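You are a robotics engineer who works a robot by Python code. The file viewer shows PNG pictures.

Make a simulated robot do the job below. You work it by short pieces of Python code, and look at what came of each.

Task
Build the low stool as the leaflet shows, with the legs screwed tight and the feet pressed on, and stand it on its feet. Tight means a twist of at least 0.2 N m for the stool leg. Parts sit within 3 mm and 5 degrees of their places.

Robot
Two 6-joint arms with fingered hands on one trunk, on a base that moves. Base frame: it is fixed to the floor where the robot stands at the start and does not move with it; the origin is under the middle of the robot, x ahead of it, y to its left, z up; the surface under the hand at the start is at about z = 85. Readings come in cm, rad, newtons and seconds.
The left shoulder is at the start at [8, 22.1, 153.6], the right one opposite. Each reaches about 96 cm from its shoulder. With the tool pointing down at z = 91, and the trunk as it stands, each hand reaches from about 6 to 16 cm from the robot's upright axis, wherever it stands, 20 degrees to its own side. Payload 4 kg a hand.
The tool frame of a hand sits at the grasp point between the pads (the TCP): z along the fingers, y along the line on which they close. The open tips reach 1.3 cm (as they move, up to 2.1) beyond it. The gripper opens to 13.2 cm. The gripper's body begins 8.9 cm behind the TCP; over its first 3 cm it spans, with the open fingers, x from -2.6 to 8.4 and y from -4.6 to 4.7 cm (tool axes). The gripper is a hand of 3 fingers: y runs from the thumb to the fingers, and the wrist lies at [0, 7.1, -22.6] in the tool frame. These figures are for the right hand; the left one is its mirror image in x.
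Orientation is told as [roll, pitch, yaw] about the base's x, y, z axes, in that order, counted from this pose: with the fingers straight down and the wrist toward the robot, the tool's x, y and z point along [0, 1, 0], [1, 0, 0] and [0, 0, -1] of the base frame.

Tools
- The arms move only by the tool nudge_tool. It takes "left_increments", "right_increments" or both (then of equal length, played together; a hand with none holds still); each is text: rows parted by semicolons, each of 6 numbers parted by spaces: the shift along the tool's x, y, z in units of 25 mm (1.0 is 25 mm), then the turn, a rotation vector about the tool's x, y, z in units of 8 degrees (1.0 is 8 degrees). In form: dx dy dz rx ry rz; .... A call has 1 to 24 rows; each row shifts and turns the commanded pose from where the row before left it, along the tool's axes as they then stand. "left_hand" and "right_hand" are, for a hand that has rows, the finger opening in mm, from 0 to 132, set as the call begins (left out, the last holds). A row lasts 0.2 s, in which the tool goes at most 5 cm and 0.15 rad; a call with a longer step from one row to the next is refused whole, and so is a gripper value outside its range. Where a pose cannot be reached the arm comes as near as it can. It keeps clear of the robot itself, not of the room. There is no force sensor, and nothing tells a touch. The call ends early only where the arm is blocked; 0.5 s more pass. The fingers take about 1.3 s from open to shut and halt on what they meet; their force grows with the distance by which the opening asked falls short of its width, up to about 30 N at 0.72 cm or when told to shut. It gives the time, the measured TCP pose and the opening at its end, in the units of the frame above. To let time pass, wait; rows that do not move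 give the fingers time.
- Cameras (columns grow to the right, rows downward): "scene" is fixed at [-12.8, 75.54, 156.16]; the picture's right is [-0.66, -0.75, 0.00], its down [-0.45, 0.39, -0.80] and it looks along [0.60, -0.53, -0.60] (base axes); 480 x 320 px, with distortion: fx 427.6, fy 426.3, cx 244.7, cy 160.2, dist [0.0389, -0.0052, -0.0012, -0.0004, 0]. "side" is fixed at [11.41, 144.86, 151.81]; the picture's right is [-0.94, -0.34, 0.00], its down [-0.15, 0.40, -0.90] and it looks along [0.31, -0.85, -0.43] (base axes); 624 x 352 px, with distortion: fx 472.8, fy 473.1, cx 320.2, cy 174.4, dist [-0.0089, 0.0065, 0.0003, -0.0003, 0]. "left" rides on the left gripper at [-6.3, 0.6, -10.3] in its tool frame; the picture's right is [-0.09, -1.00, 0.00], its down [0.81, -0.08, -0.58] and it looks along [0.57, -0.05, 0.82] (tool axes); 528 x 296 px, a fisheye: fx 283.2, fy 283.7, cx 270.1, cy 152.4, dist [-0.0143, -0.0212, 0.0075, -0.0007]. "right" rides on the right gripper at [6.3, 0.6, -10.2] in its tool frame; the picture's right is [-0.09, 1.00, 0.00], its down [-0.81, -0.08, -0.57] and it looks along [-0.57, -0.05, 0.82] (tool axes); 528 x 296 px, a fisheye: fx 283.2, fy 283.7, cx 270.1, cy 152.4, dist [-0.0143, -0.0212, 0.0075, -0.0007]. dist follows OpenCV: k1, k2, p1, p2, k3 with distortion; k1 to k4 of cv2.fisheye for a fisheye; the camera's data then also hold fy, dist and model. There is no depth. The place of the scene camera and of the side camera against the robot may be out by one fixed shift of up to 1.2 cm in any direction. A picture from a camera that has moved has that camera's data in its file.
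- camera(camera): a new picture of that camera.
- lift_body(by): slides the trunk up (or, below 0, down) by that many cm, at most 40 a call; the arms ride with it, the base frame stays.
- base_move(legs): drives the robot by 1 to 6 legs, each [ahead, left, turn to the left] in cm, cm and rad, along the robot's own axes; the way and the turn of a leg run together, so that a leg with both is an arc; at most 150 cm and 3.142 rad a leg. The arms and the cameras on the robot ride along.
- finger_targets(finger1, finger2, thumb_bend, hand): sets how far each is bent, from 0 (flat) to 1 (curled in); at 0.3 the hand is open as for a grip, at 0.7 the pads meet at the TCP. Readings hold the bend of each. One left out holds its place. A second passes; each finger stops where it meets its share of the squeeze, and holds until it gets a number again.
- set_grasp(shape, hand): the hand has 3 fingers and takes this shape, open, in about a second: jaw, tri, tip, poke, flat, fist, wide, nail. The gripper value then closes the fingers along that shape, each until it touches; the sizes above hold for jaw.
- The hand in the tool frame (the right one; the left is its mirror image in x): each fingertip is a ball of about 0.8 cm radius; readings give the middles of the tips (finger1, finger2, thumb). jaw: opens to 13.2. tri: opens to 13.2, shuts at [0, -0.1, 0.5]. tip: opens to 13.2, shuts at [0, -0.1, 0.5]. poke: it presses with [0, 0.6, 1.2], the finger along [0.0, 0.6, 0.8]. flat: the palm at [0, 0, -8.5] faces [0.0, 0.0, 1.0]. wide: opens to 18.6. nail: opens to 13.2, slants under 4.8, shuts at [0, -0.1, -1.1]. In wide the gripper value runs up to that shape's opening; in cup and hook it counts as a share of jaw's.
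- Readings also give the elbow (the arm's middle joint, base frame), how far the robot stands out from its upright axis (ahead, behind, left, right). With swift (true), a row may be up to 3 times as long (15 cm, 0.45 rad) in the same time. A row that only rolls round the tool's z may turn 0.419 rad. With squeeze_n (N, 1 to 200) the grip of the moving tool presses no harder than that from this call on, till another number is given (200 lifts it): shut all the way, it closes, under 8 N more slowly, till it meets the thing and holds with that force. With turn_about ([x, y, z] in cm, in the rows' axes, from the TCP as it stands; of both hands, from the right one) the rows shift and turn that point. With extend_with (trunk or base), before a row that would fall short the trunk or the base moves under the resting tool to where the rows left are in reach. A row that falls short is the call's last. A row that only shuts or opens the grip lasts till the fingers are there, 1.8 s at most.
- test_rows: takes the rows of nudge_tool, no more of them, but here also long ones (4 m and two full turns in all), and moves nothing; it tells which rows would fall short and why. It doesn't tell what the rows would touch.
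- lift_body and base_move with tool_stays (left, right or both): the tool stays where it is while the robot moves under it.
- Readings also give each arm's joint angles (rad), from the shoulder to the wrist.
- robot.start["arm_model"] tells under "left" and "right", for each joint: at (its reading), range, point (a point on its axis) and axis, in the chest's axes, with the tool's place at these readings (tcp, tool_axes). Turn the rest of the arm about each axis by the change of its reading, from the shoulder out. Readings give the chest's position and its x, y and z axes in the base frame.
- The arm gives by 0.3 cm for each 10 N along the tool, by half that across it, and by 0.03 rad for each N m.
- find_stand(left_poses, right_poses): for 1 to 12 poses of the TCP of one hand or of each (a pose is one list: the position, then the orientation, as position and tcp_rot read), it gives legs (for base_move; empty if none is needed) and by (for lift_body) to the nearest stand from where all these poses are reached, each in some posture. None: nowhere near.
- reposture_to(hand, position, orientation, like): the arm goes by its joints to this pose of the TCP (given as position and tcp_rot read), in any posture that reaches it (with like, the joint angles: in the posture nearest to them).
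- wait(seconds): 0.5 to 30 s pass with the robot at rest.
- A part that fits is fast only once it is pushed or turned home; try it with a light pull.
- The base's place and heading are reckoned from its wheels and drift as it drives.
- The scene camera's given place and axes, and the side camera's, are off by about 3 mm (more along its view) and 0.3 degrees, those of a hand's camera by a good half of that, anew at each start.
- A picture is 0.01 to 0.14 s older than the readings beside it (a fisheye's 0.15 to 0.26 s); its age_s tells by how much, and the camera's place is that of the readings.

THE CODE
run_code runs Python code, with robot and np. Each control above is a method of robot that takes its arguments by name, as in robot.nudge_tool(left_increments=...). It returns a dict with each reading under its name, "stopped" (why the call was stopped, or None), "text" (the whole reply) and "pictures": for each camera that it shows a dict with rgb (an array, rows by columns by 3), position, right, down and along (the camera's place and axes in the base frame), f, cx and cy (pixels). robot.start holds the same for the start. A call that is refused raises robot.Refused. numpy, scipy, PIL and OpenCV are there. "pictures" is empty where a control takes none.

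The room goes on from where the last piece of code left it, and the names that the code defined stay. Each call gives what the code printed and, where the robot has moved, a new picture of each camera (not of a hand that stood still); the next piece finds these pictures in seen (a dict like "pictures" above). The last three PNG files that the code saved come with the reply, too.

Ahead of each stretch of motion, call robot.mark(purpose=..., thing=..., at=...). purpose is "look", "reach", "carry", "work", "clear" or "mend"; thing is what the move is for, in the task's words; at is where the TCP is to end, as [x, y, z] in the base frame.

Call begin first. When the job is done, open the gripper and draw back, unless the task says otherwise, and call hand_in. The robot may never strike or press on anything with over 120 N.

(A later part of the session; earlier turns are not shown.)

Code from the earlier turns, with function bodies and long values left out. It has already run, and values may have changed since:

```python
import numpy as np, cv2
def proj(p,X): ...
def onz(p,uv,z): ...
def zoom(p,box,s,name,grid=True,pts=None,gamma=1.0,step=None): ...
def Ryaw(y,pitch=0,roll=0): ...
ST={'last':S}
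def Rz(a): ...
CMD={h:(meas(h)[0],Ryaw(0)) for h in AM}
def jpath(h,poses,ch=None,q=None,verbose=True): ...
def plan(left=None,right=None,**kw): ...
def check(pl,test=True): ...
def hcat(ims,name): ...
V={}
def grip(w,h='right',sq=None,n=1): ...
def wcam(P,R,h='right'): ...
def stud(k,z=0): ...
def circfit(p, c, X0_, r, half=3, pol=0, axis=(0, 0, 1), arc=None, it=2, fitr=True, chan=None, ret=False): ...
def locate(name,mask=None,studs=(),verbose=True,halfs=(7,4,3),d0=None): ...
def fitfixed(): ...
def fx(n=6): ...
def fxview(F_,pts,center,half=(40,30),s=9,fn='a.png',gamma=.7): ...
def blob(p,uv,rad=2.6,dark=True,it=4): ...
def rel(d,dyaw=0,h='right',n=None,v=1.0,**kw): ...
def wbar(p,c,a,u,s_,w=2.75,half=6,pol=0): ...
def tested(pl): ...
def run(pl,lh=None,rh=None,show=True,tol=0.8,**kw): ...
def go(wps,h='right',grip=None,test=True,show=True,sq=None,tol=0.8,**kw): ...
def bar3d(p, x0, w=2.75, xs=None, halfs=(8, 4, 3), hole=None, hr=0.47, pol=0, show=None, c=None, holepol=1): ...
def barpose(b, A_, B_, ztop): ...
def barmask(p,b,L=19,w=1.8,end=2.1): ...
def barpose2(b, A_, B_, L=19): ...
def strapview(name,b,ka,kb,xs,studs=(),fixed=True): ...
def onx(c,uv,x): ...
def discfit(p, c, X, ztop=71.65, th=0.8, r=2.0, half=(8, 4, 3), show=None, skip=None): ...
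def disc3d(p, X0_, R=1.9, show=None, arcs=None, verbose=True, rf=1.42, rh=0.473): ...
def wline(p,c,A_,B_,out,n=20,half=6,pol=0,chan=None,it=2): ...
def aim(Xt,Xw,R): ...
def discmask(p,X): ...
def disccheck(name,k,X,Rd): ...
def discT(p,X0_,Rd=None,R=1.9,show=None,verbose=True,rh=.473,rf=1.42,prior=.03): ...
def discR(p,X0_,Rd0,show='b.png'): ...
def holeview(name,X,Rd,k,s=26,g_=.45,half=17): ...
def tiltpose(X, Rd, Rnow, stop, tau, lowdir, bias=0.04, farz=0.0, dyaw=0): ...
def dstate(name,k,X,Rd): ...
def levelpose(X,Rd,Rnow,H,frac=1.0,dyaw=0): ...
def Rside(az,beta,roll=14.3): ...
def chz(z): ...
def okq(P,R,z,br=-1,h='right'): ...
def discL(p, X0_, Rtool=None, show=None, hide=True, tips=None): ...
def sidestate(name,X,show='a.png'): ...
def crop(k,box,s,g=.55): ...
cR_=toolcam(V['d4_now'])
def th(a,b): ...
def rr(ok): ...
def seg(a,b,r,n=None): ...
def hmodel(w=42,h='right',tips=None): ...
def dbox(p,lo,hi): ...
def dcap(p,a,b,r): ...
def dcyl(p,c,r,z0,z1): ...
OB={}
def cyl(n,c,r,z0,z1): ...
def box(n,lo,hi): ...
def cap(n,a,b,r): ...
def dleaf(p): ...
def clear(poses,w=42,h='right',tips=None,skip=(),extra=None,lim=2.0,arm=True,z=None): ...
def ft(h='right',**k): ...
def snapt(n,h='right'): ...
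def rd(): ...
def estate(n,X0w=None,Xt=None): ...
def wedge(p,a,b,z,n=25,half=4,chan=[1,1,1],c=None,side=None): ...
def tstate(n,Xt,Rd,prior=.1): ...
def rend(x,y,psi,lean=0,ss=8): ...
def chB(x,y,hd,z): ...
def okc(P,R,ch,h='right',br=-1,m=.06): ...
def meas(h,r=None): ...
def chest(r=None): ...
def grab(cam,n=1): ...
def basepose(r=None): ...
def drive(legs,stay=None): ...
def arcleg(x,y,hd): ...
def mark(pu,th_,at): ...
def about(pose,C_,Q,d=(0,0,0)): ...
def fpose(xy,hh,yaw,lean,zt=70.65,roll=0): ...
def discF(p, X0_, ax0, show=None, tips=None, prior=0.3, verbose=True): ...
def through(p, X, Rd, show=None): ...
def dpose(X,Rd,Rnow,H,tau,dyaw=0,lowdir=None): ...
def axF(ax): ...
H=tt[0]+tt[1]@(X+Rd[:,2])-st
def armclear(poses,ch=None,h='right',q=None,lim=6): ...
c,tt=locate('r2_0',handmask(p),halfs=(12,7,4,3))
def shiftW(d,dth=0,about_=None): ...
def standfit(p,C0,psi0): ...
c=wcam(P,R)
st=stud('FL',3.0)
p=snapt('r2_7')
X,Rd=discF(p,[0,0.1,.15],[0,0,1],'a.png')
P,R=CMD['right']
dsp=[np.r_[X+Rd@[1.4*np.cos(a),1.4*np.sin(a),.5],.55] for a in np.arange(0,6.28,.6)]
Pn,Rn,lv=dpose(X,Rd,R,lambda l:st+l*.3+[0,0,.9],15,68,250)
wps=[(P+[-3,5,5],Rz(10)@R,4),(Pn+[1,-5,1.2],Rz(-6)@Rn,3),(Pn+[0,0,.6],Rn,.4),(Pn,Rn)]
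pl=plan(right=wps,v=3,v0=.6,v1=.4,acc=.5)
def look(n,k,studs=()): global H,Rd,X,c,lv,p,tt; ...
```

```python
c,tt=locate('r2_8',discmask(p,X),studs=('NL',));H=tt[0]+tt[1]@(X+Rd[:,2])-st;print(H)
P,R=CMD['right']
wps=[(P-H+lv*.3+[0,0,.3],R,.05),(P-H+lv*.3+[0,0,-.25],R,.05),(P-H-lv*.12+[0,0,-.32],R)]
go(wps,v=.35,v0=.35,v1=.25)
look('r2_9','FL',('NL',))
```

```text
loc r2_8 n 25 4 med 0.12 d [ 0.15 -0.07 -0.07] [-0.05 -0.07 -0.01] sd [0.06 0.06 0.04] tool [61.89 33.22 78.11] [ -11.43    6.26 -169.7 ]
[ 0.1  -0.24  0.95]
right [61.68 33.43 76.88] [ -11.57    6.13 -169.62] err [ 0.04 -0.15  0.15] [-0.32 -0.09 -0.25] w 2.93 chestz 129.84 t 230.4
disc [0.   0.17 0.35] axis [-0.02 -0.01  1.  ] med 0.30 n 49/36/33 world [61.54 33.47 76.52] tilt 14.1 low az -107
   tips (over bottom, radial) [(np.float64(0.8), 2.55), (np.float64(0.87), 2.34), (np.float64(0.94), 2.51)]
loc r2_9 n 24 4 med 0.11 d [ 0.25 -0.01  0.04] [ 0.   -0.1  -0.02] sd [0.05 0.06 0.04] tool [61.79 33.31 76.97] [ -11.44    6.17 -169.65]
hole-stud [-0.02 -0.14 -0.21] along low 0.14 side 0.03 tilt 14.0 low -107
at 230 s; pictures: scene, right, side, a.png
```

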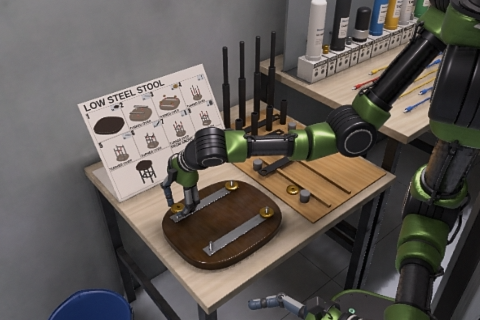

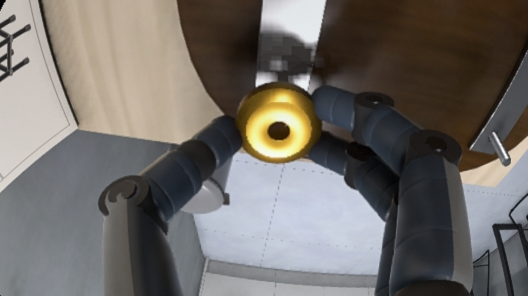

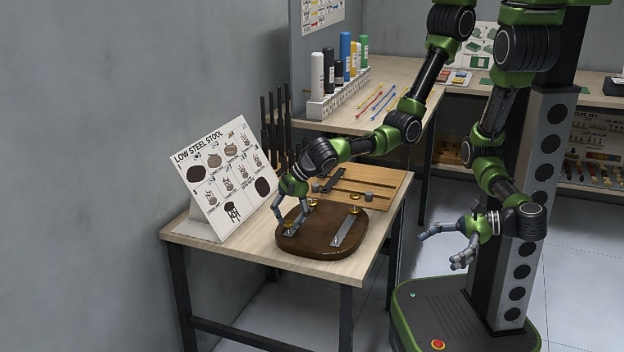

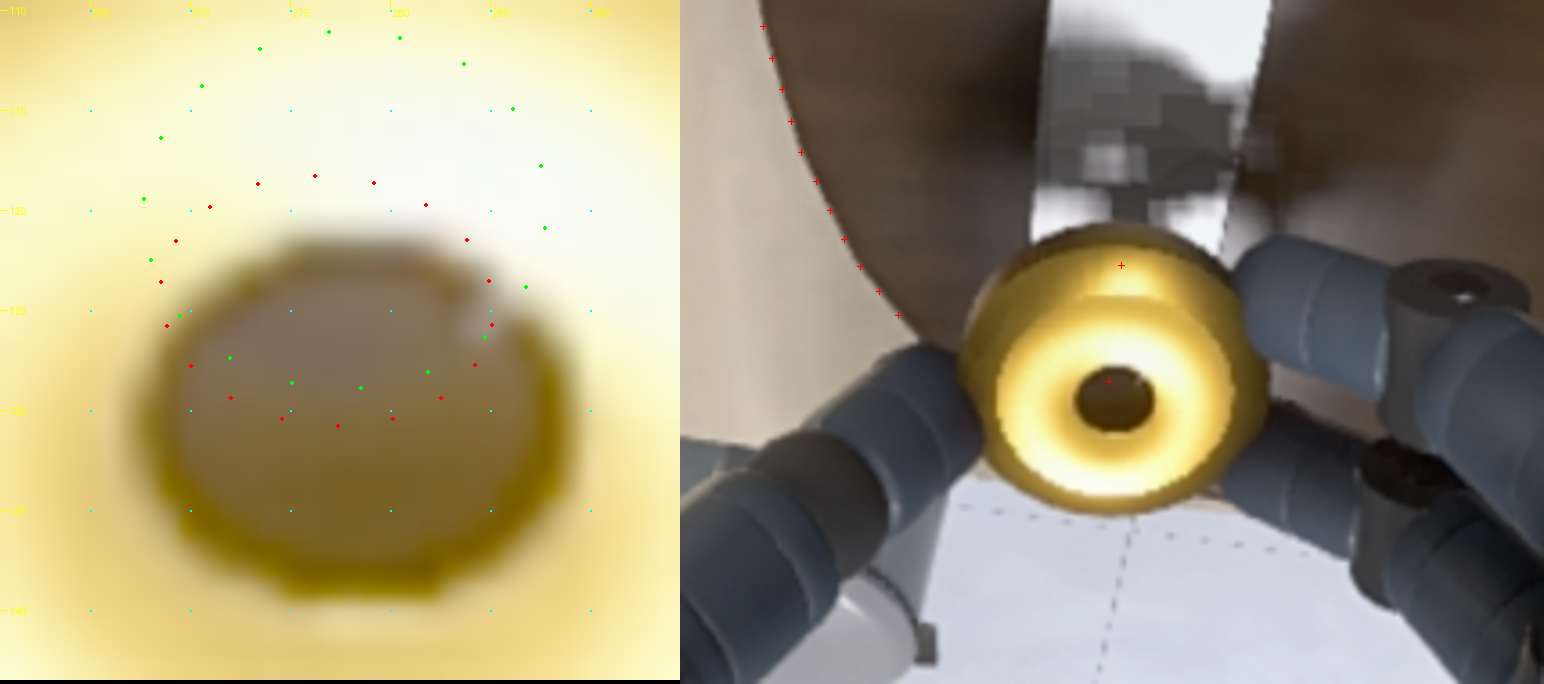

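```python
def sinkdisc():
    P,R=CMD['right'];Hc=P+R@(X+Rd[:,2]);sh=-H*[1,1,0]*1.15
    a1=dpose(X,Rd,R,Hc+sh+[0,0,-.08],11,0);a2=dpose(X,Rd,R,Hc+sh+[0,0,-.3],4,0);a3=dpose(X,Rd,R,Hc+sh+[0,0,-.75],1,0)
    go([(*a1[:2],.05),(*a2[:2],.05),a3[:2]],v=.4,w=.08,v0=.35,v1=.3)
sinkdisc();look('r2_10','FL',('NL',))
```

```text
right [61.61 33.93 76.27] [   0.34   -0.06 -168.99] err [-0.13 -0.12  0.27] [-0.35  0.03 -0.22] w 3.01 chestz 129.84 t 231.6
disc [0.06 0.22 0.25] axis [ 0.01 -0.01  1.  ] med 0.24 n 46/29/32 world [61.4  33.83 76.02] tilt 1.1 low az 149
   tips (over bottom, radial) [(np.float64(0.68), 2.48), (np.float64(0.78), 2.33), (np.float64(1.0), 2.41)]
loc r2_10 n 31 3 med 0.16 d [ 0.23  0.13 -0.04] [ 0.13 -0.24  0.04] sd [0.05 0.05 0.05] tool [61.95 34.07 76.3 ] [   0.33    0.15 -168.88]
hole-stud [ 0.03  0.24 -0.79] along low 0.06 side -0.23 tilt 1.2 low 156
at 232 s; pictures: scene, right, side, a.png
```

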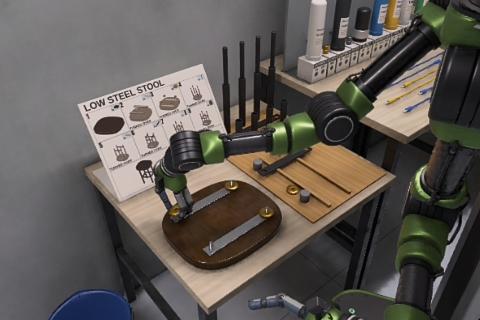

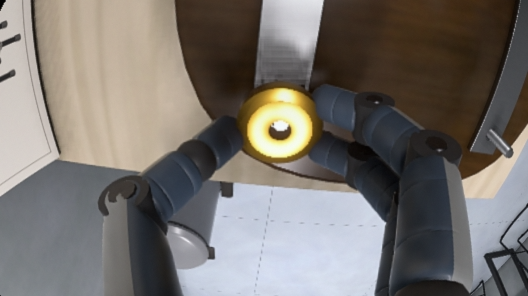

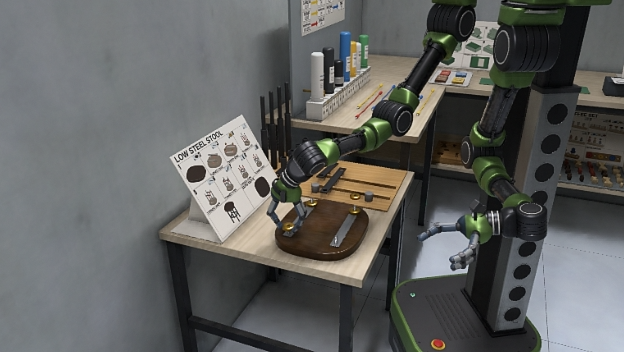

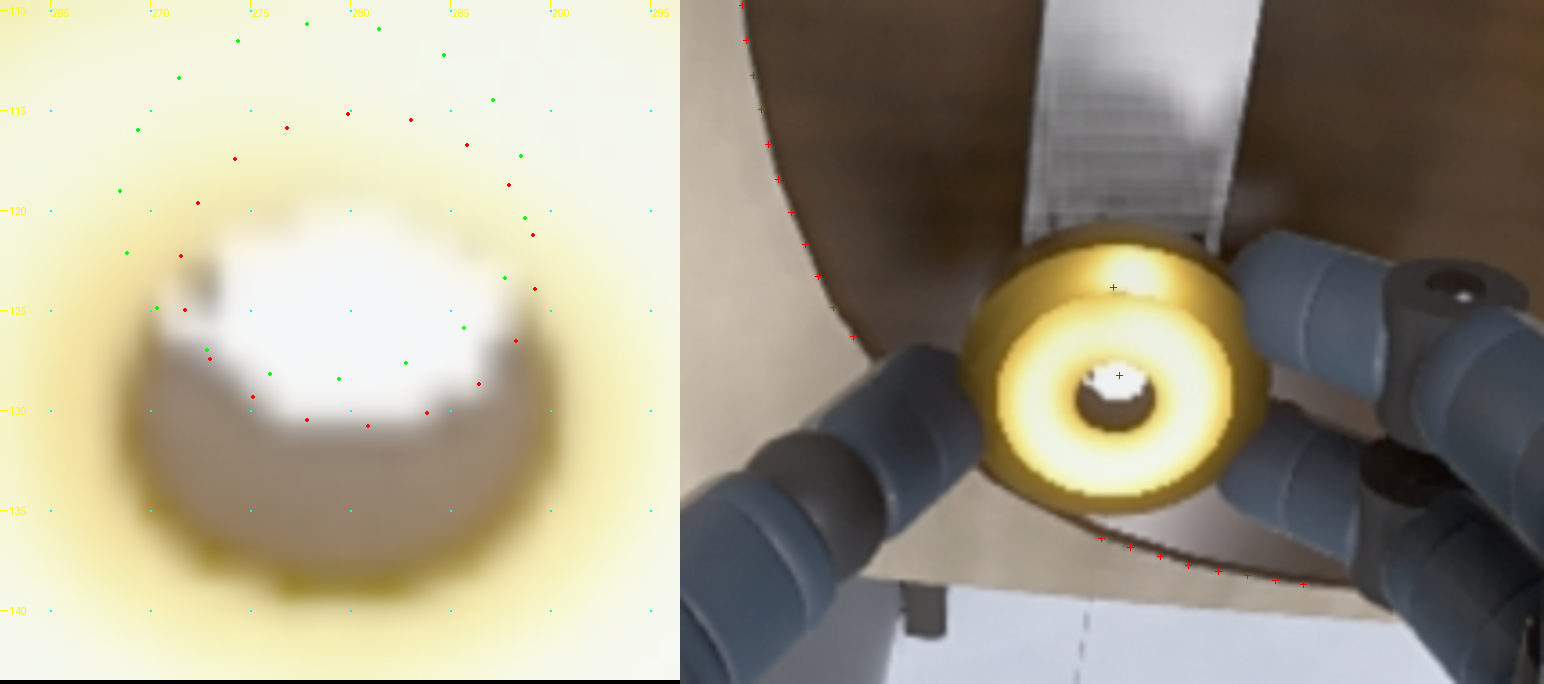

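```python
rel([0,-.1,-.7],v=.4)
look('r2_11','FL',('NL',))
```

```text
right [61.66 33.9  75.64] [   0.34   -0.   -168.99] err [-0.08 -0.05  0.34] [-0.34 -0.03 -0.23] w 2.99 chestz 129.83 t 232.3
disc [0.05 0.21 0.29] axis [-0.02 -0.03  1.  ] med 0.29 n 47/36/32 world [61.46 33.81 75.35] tilt 2.0 low az -144
   tips (over bottom, radial) [(np.float64(0.79), 2.5), (np.float64(0.82), 2.34), (np.float64(1.0), 2.4)]
loc r2_11 n 35 4 med 0.15 d [0.29 0.09 0.03] [-0.02 -0.03 -0.14] sd [0.05 0.05 0.05] tool [61.99 33.9  75.72] [   0.31    0.09 -169.03]
hole-stud [ 0.09  0.1  -1.41] along low -0.13 side -0.03 tilt 2.1 low -144
at 232 s; pictures: scene, right, side, a.png
```

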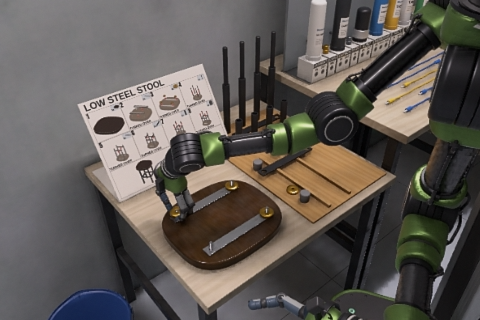

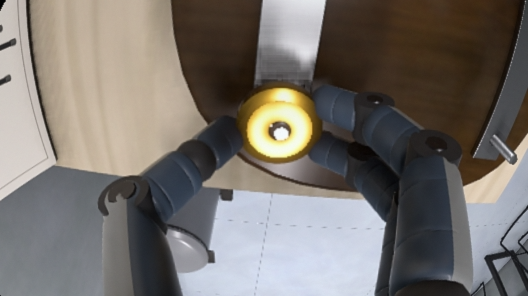

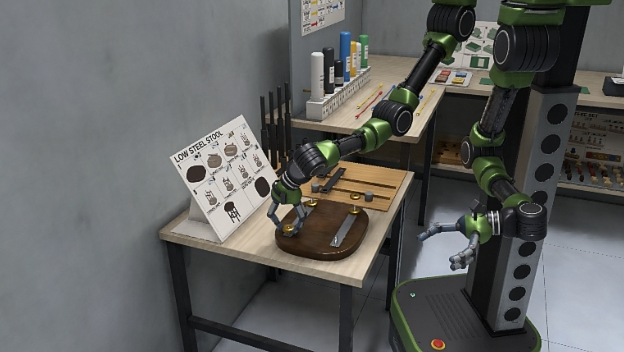

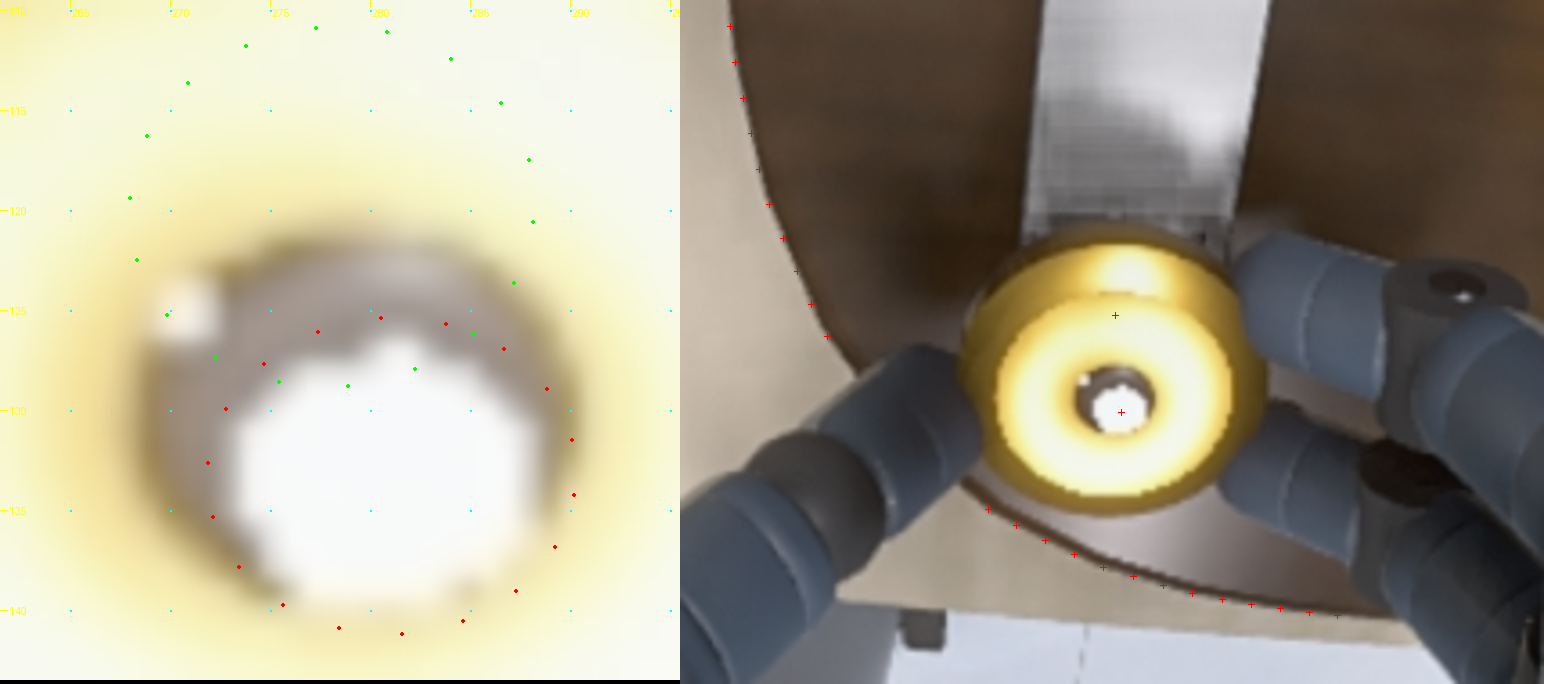

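```python
import time, inspect
F_=fx(6)
print(type(F_), {k:type(v) for k,v in F_.items()})
zoom(F_['scene'],(100,60,380,260),4,'a.png',grid=False,gamma=.7)
zoom(F_['side'],(170,60,450,260),4,'b.png',grid=False,gamma=.7)
p=snapt('cur'); zoom(p,(0,0,528,296),2,'c.png',grid=False,gamma=.8)
```

```text
<class 'dict'> {'scene': <class 'dict'>, 'side': <class 'dict'>}
at 232 s; pictures: a.png, b.png, c.png
```

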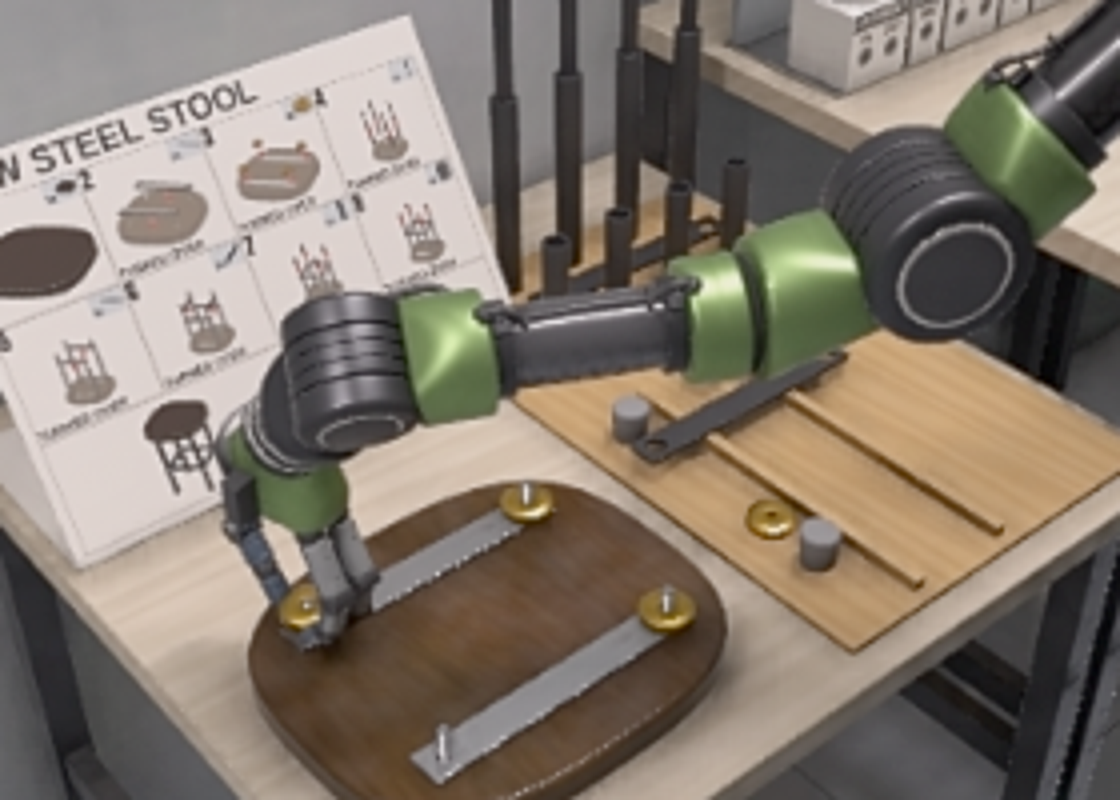

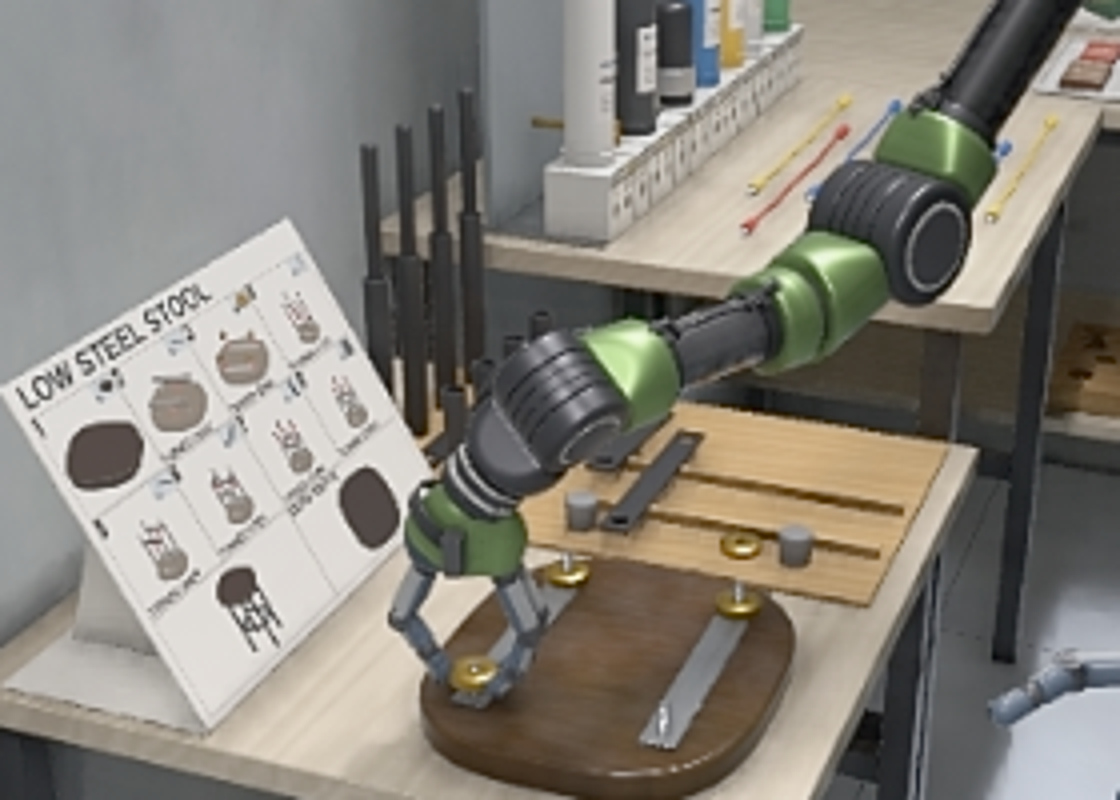

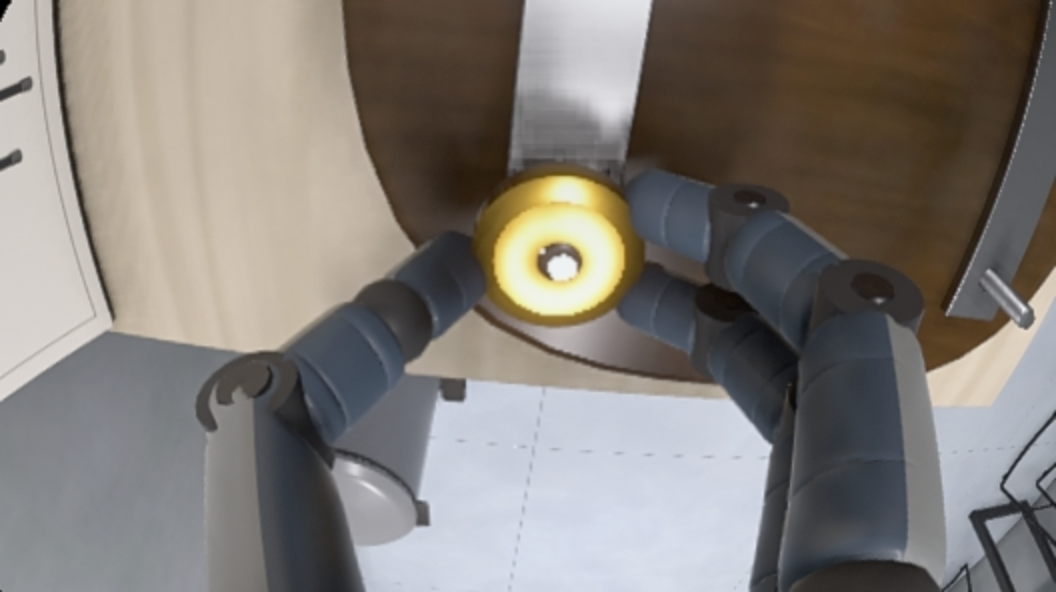

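```python
cyl('discFL',stud('FL')[:2],1.9,73.2,74.3)
Th=np.array([0,-7.45,.42])
Rg=Ryaw(211,-3)
print(Rg@Th)
Pg=aim(Th,(50.68,0.07,74.9),Rg);print(Pg)
P,R=CMD['right']
wps=[(P+[0,0,5.5],R),(Pg+[2,8,5],Rg),(Pg,Rg)]
pl=plan(right=wps);print(len(pl['right']));check(pl)
clear(pl['right'][3:],w=132);armclear(pl['right'])
# the drag itself
dr=[(aim(Th,(x,y,71.9),Rg),Rg) for x,y in [(50.68,.07),(50,2),(49.3,3.5),(47.5,4.05),(45,4.15),(42,4.2),(38.6,4.3)]]
clear(dr,w=132,skip=('disc2',));jpath('right',dr,q=jpath('right',pl['right'],verbose=False)[0][-1]);
```

```text
[ 6.36  3.82 -0.81]
[44.32 -3.75 75.71]
16
right n 16 min margin 0.13 maxstep 0.21 bad [] qend [-0.28 -0.5   0.    2.28 -0.16 -1.16 -2.87]
every row is in reach
right fingertips at the last pose, as now bent (base frame): [[43.0, -6.4, 75.6], [42.0, -4.2, 75.5], [46.4, -3.0, 75.5]]
clear: []
 arm: []
clear: [('tray', (0.44, 6, (0.0, -7.4, 0.4))), ('table', (0.92, 6, (0.0, -7.4, 0.4))), ('foot2', (1.14, 3, (0.0, -6.6, -2.2))), ('rodB', (1.58, 0, (0.0, -7.3, -0.1)))]
right n 7 min margin 0.15 maxstep 0.18 bad [] qend [-0.97 -0.54  0.    2.22 -0.53 -1.3  -2.15]
at 232 s; pictures: scene, side
```

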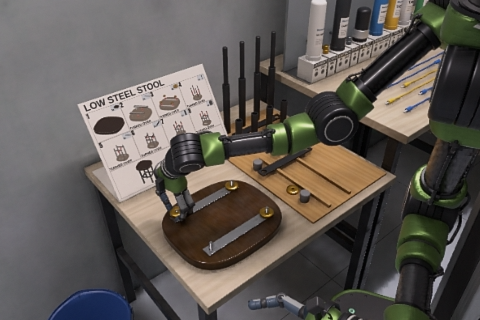

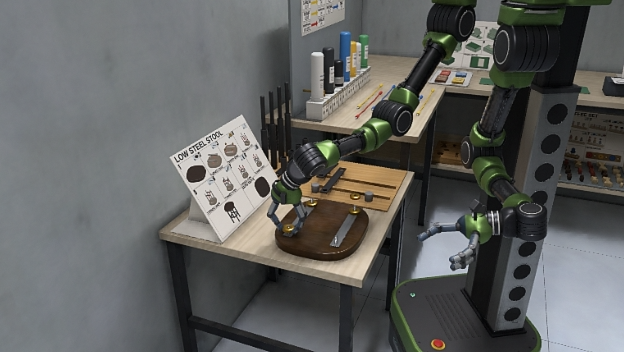

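```python
P,R=CMD['right']
mark('clear','brass disc on the far left stud',P+[0,0,5])
pl={'right':[(P,R),(P+[0,0,.3],R),(P+[0,0,1.6],R),(P+[0,0,3.6],R),(P+[0,0,5],R)]}
run(pl,rh=70,squeeze_n=20)
mark('reach','last brass disc',Pg)
go([(Pg+[2,8,4.8],Rg),(Pg,Rg)],grip=132)
print(ST['last']['right_fingertips'],ST['last']['right_bend'])
X=estate('d2a',X0w=(50.68,0.07,71.66))
zoom(V['d2a'],(0,0,528,296),2,'b.png',grid=False,gamma=.8)
F_=fx(6);fxview(F_,None,stud('FL',1),fn='c.png')
```

```text
right [61.76 33.78 80.3 ] [   0.23    0.   -168.99] err [ 0.02 -0.17 -0.  ] [-0.23 -0.01 -0.22] w 6.94 chestz 129.83 t 234.8
right [44.14 -3.62 75.69] [   0.17   -2.98 -149.11] err [-0.18  0.13 -0.02] [-0.14 -0.11 -0.1 ] w 13.18 chestz 129.81 t 238.8
[[1.15, 7.31, 0.57], [-1.19, 7.43, 0.51], [-0.05, -7.5, 0.4]] [0.3, 0.3, 0.27]
disc in tool [-0.05 -7.66  3.86] med 0.15 n 81
f1 height over tray 5.06 radial 14.83
f2 height over tray 5.12 radial 14.94
th height over tray 4.46 radial 0.02
disc world [50.51  0.24 71.44]
at 239 s; pictures: scene, right, side, a.png, b.png, c.png
```

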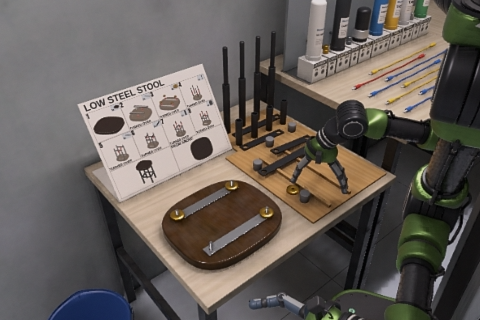

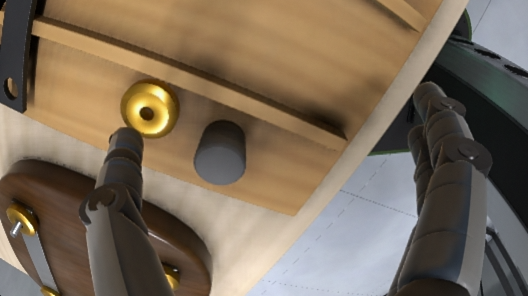

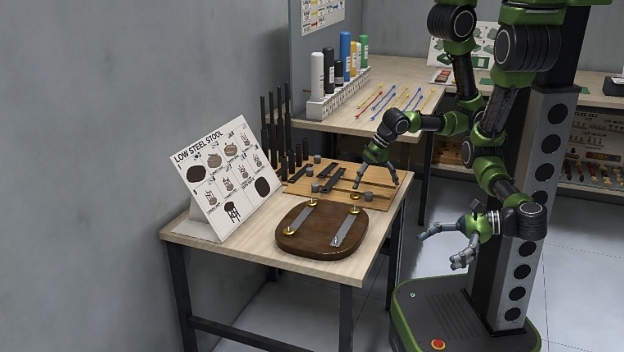

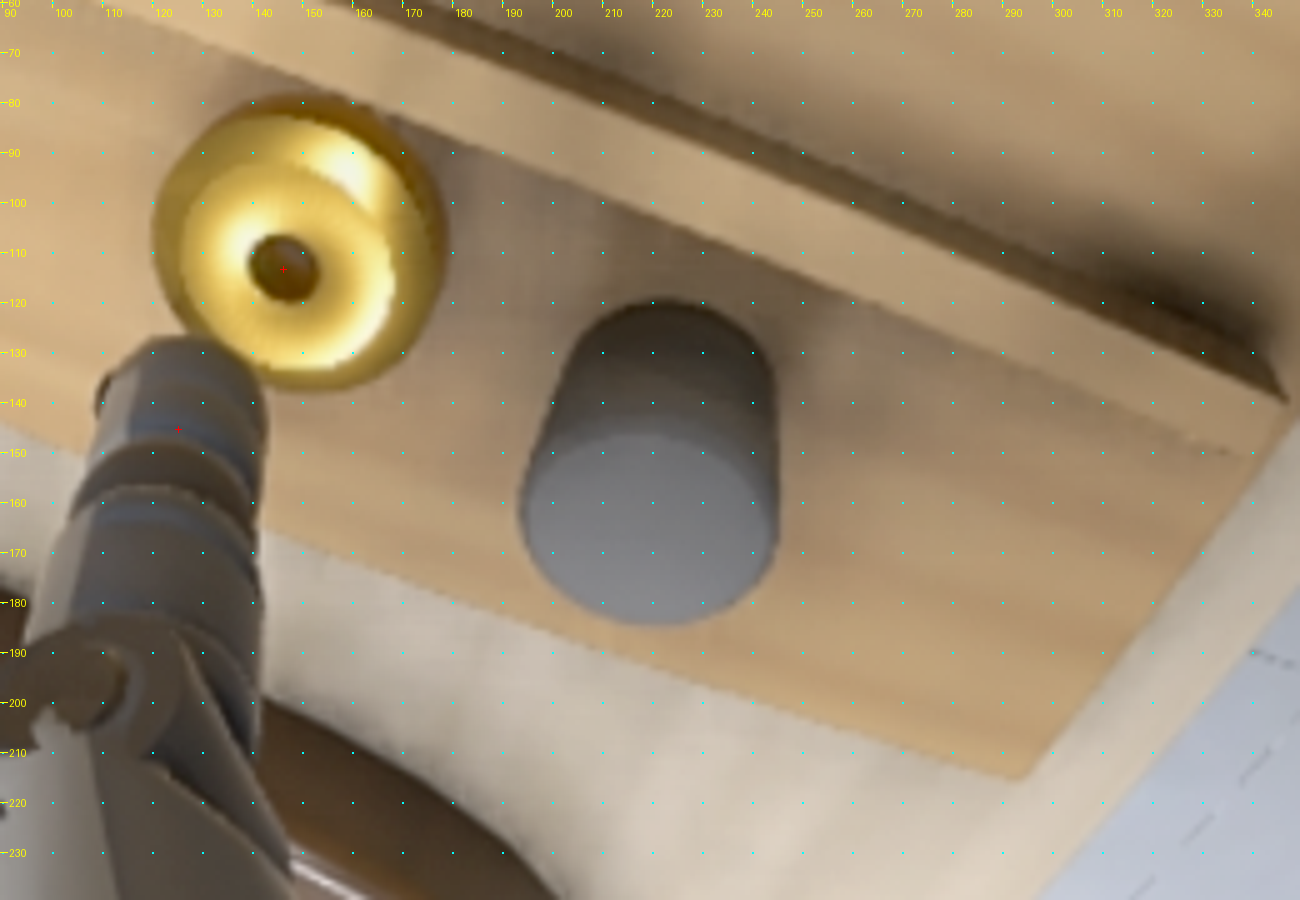

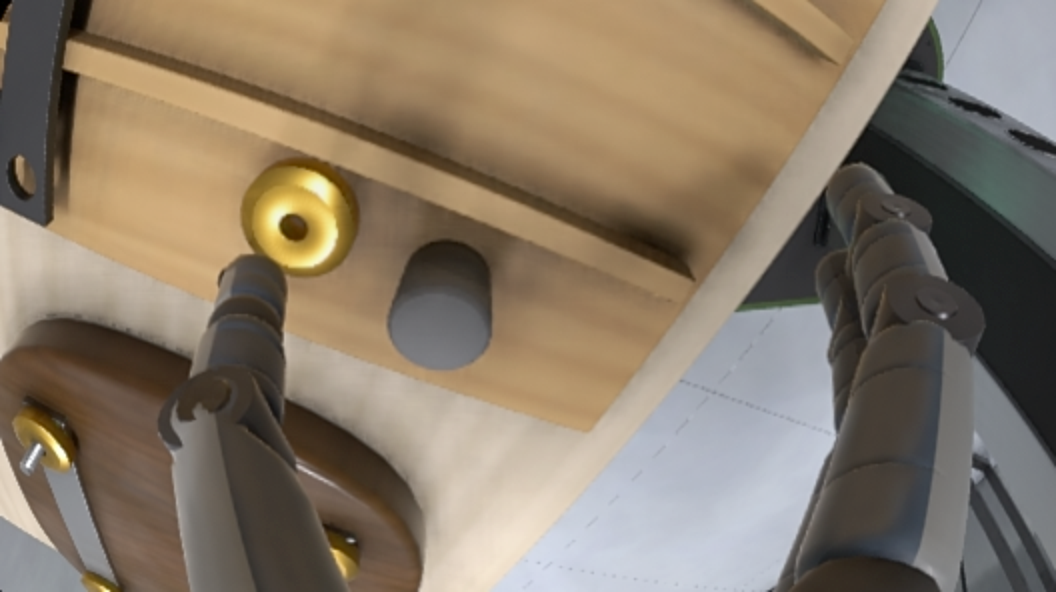

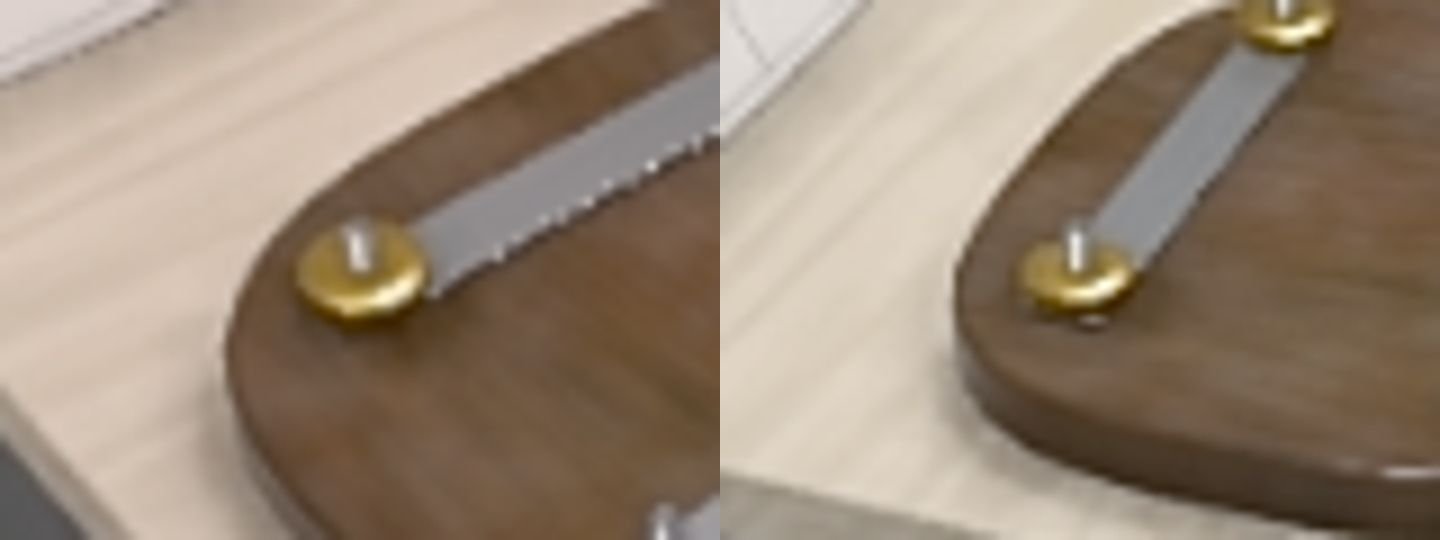

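```python
p=V['d2a'];P,R=meas('right');c=wcam(P,R)
zt=70.5
print('corner',onz(c,(293.5,215.5),zt),'hole',onz(c,proj(cR_,X),71.5))
e1,U1=wedge(p,(39,5.2),(58,5.0),zt,c=c,half=5);print(np.round(e1[::2],2))
e2,U2=wedge(p,(37.7,4.5),(37.4,-8),zt,c=c,half=5,chan=[-1,-1,-1]);print(np.round(e2[::3],2))
e3,U3=wedge(p,(37.7,4.5),(37.4,-8),zt,c=c,half=5,chan=[0,0,1]);print(np.round(e3[::3],2))
Xf,rf,uvf=circfit(p,c,(45.6,.5,73.5),1.5,half=4,ret=True);print('foot2',Xf,rf)
zoom(p,(90,60,370,240),5,'a.png',pts=np.r_[U1,U2,U3,uvf],gamma=.8)
```

```text
corner [37.58  5.28 70.5 ] hole [50.41  0.22 71.5 ]
[[38.94  5.42 70.5  27.03]
 [40.56  5.31 70.5  29.5 ]
 [42.15  5.3  70.5  39.36]
 [43.74  5.27 70.5  37.56]
 [45.33  5.25 70.5  43.43]
 [46.92  5.24 70.5  33.2 ]
 [48.5   5.17 70.5  26.2 ]
 [50.04  4.75 70.5  10.43]
 [51.65  5.   70.5  34.02]
 [53.26  5.09 70.5  25.9 ]
 [54.84  5.06 70.5  27.08]
 [56.43  5.05 70.5  34.58]
 [58.01  5.03 70.5  31.82]]
[[37.47  4.6  70.5  58.91]
 [37.41  3.03 70.5  29.33]
 [37.34  1.47 70.5  24.02]
 [37.39 -0.14 70.5  39.09]
 [37.38 -1.71 70.5  33.75]
 [37.36 -3.29 70.5  48.38]
 [37.34 -4.86 70.5  25.3 ]
 [37.31 -6.43 70.5  45.97]
 [37.26 -8.   70.5  30.67]]
[[37.66 -1.77 70.5   3.48]]
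foot2 [45.34  0.48 73.5 ] 1.4883634280095928
at 239 s; pictures: a.png
```

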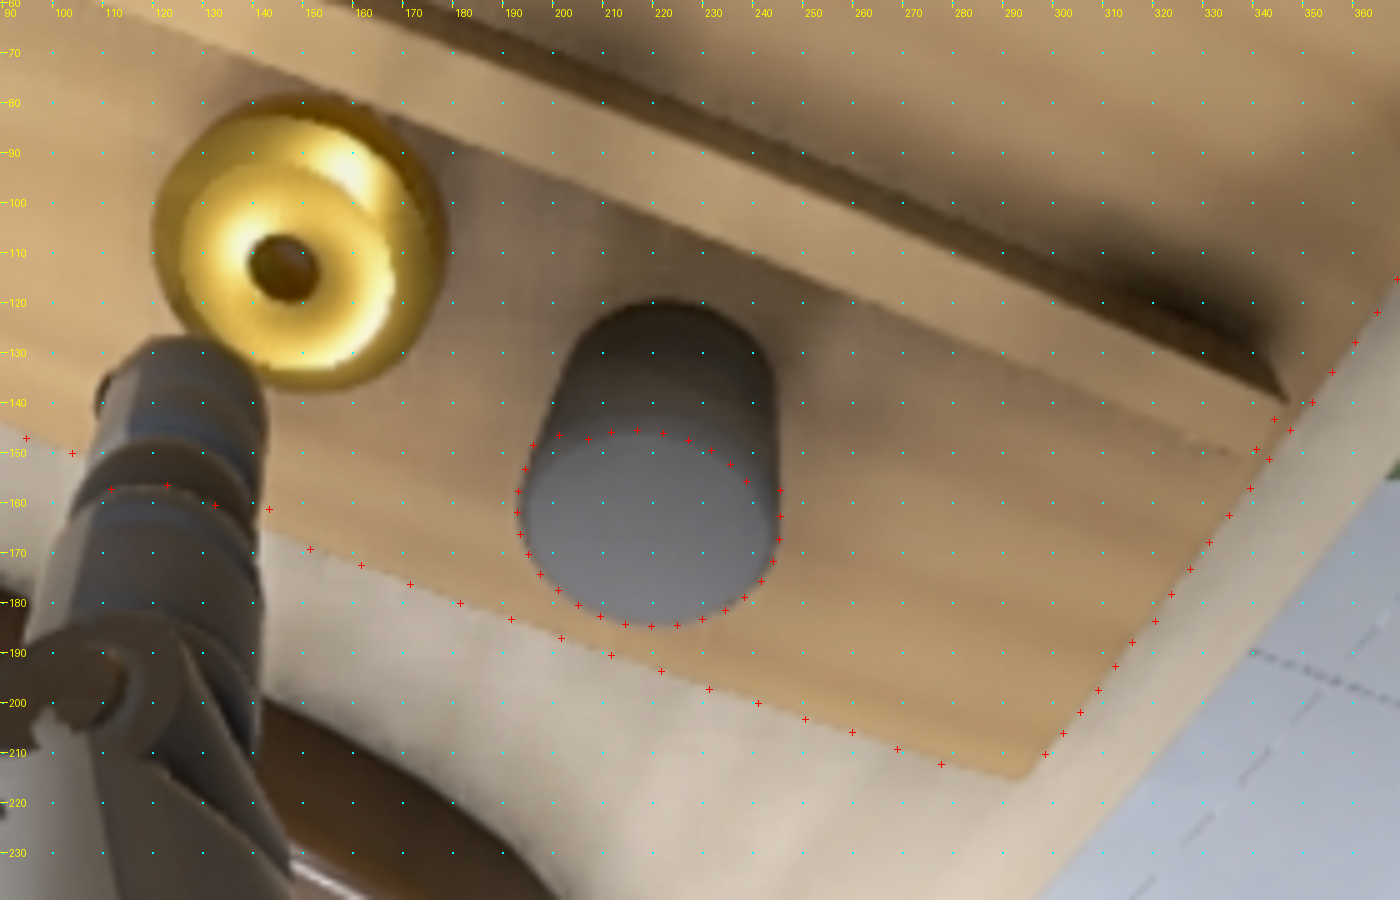

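```python
Th=np.array([-.05,-7.5,.4])
Pc,Rc0=CMD['right'];th_now=meas('right')[0]+meas('right')[1]@Th;print(th_now)
def thp(x,y,z): return (Pc+np.array([x,y,z])-th_now,Rc0)
go([(*thp(50.42,.2,72.6),.2),thp(50.40,.19,71.72)],v=1.0,v0=.8,v1=.3)
print(ST['last']['right_fingertips'],ST['last']['right_bend'])
mark('carry','last brass disc, slid towards the tray corner',thp(48.2,3.85,71.72)[0])
go([(*thp(49.7,3.0,71.72),1.),thp(48.2,3.9,71.72)],v=.7,v0=.4,v1=.4)
print(ST['last']['right_fingertips'],ST['last']['right_bend'])
X=estate('d2b',Xt=(0,-7.7,1.1))
```

```text
[50.52  0.26 74.9 ]
right [43.97 -3.77 73.05] [   0.17   -1.95 -149.11] err [-0.23  0.05  0.52] [ 0.39 -0.99 -0.1 ] w 13.18 chestz 129.91 t 240.2
[[1.15, 7.31, 0.57], [-1.19, 7.43, 0.51], [0.01, -7.52, 0.49]] [0.3, 0.3, 0.27]
right [42.02 -0.1  72.98] [   0.17   -1.95 -149.11] err [0.02 0.01 0.45] [ 0.39 -0.99 -0.1 ] w 13.18 chestz 129.71 t 242.1
[[1.15, 7.31, 0.57], [-1.19, 7.43, 0.51], [0.01, -7.52, 0.49]] [0.3, 0.3, 0.3]
disc in tool [-0.08 -7.75  1.2 ] med 0.08 n 46
f1 height over tray 2.14 radial 15.08
f2 height over tray 2.20 radial 15.19
th height over tray 1.71 radial 0.23
disc world [48.6   3.92 71.52]
at 242 s; pictures: scene, right, side, a.png
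```

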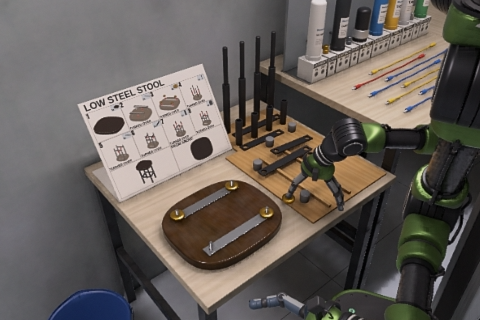

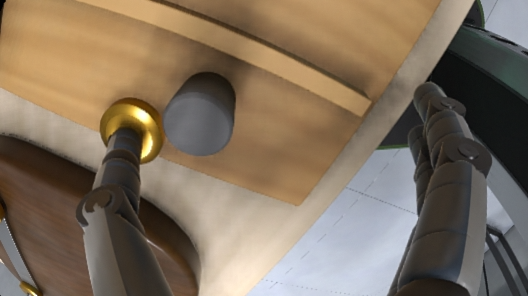

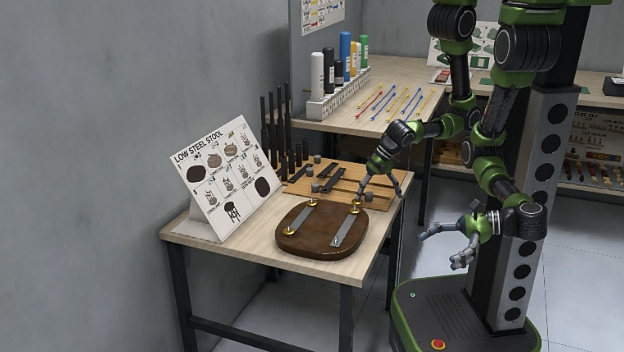

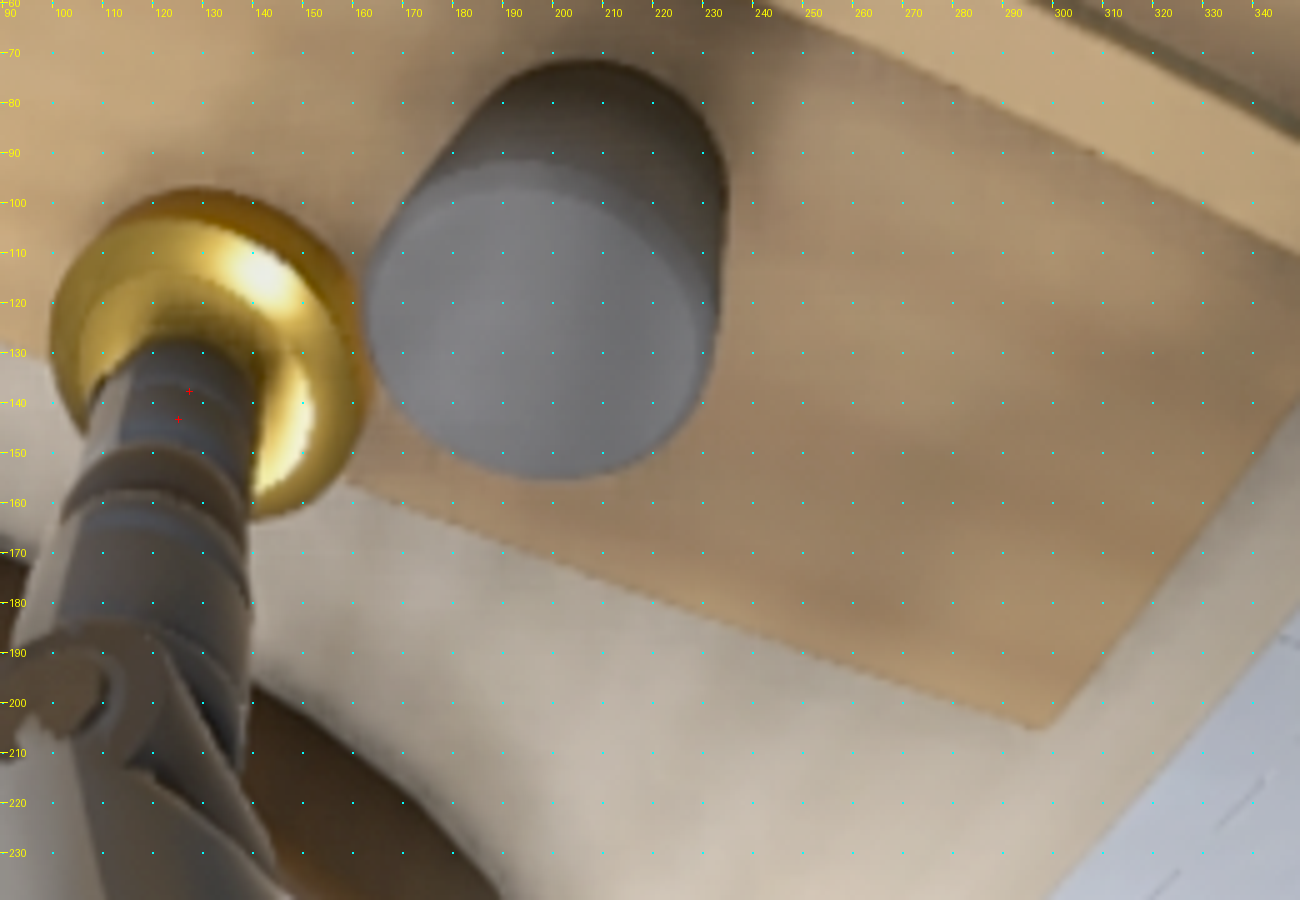

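```python
mark('carry','last brass disc, slid to the tray corner',thp(38.25,4.42,71.75)[0])
go([(*thp(46.3,4.3,71.75),1.),thp(38.25,4.42,71.75)],v=1.0,v0=.4,v1=.3)
X=estate('d2c',Xt=(0,-7.7,1.1))
p=V['d2c'];P,R=meas('right');c=wcam(P,R)
e1,U1=wedge(p,(41,5.3),(50,5.2),70.5,c=c,half=5,n=8);print(np.round(e1,2))
e2,U2=wedge(p,(37.5,2),(37.4,-6),70.5,c=c,half=5,chan=[-1,-1,-1],n=8);print(np.round(e2,2))
zoom(p,(0,0,330,240),4,'a.png',pts=np.r_[U1,U2],gamma=.8)
```

```text
right [32.15  0.31 73.07] [   0.     -1.72 -148.99] err [ 0.1  -0.1   0.51] [ 0.66 -1.1   0.01] w 13.2 chestz 129.71 t 244.9
disc in tool [-0.08 -7.7   1.23] med 0.05 n 46
f1 height over tray 2.11 radial 15.03
f2 height over tray 2.17 radial 15.14
th height over tray 1.83 radial 0.23
disc world [38.67  4.33 71.61]
[[41.    5.29 70.5  36.49]
 [42.28  5.26 70.5  30.69]
 [43.56  5.23 70.5  27.62]
 [44.84  5.21 70.5  39.69]
 [46.11  5.18 70.5  38.78]
 [47.39  5.16 70.5  34.63]
 [48.69  5.17 70.5  25.58]]
[[37.26  1.98 70.5  50.14]
 [37.25  0.85 70.5  37.62]
 [37.24 -0.29 70.5  32.73]
 [37.66 -1.43 70.5   2.5 ]
 [37.54 -2.58 70.5   2.24]]
at 245 s; pictures: scene, right, side, a.png
```

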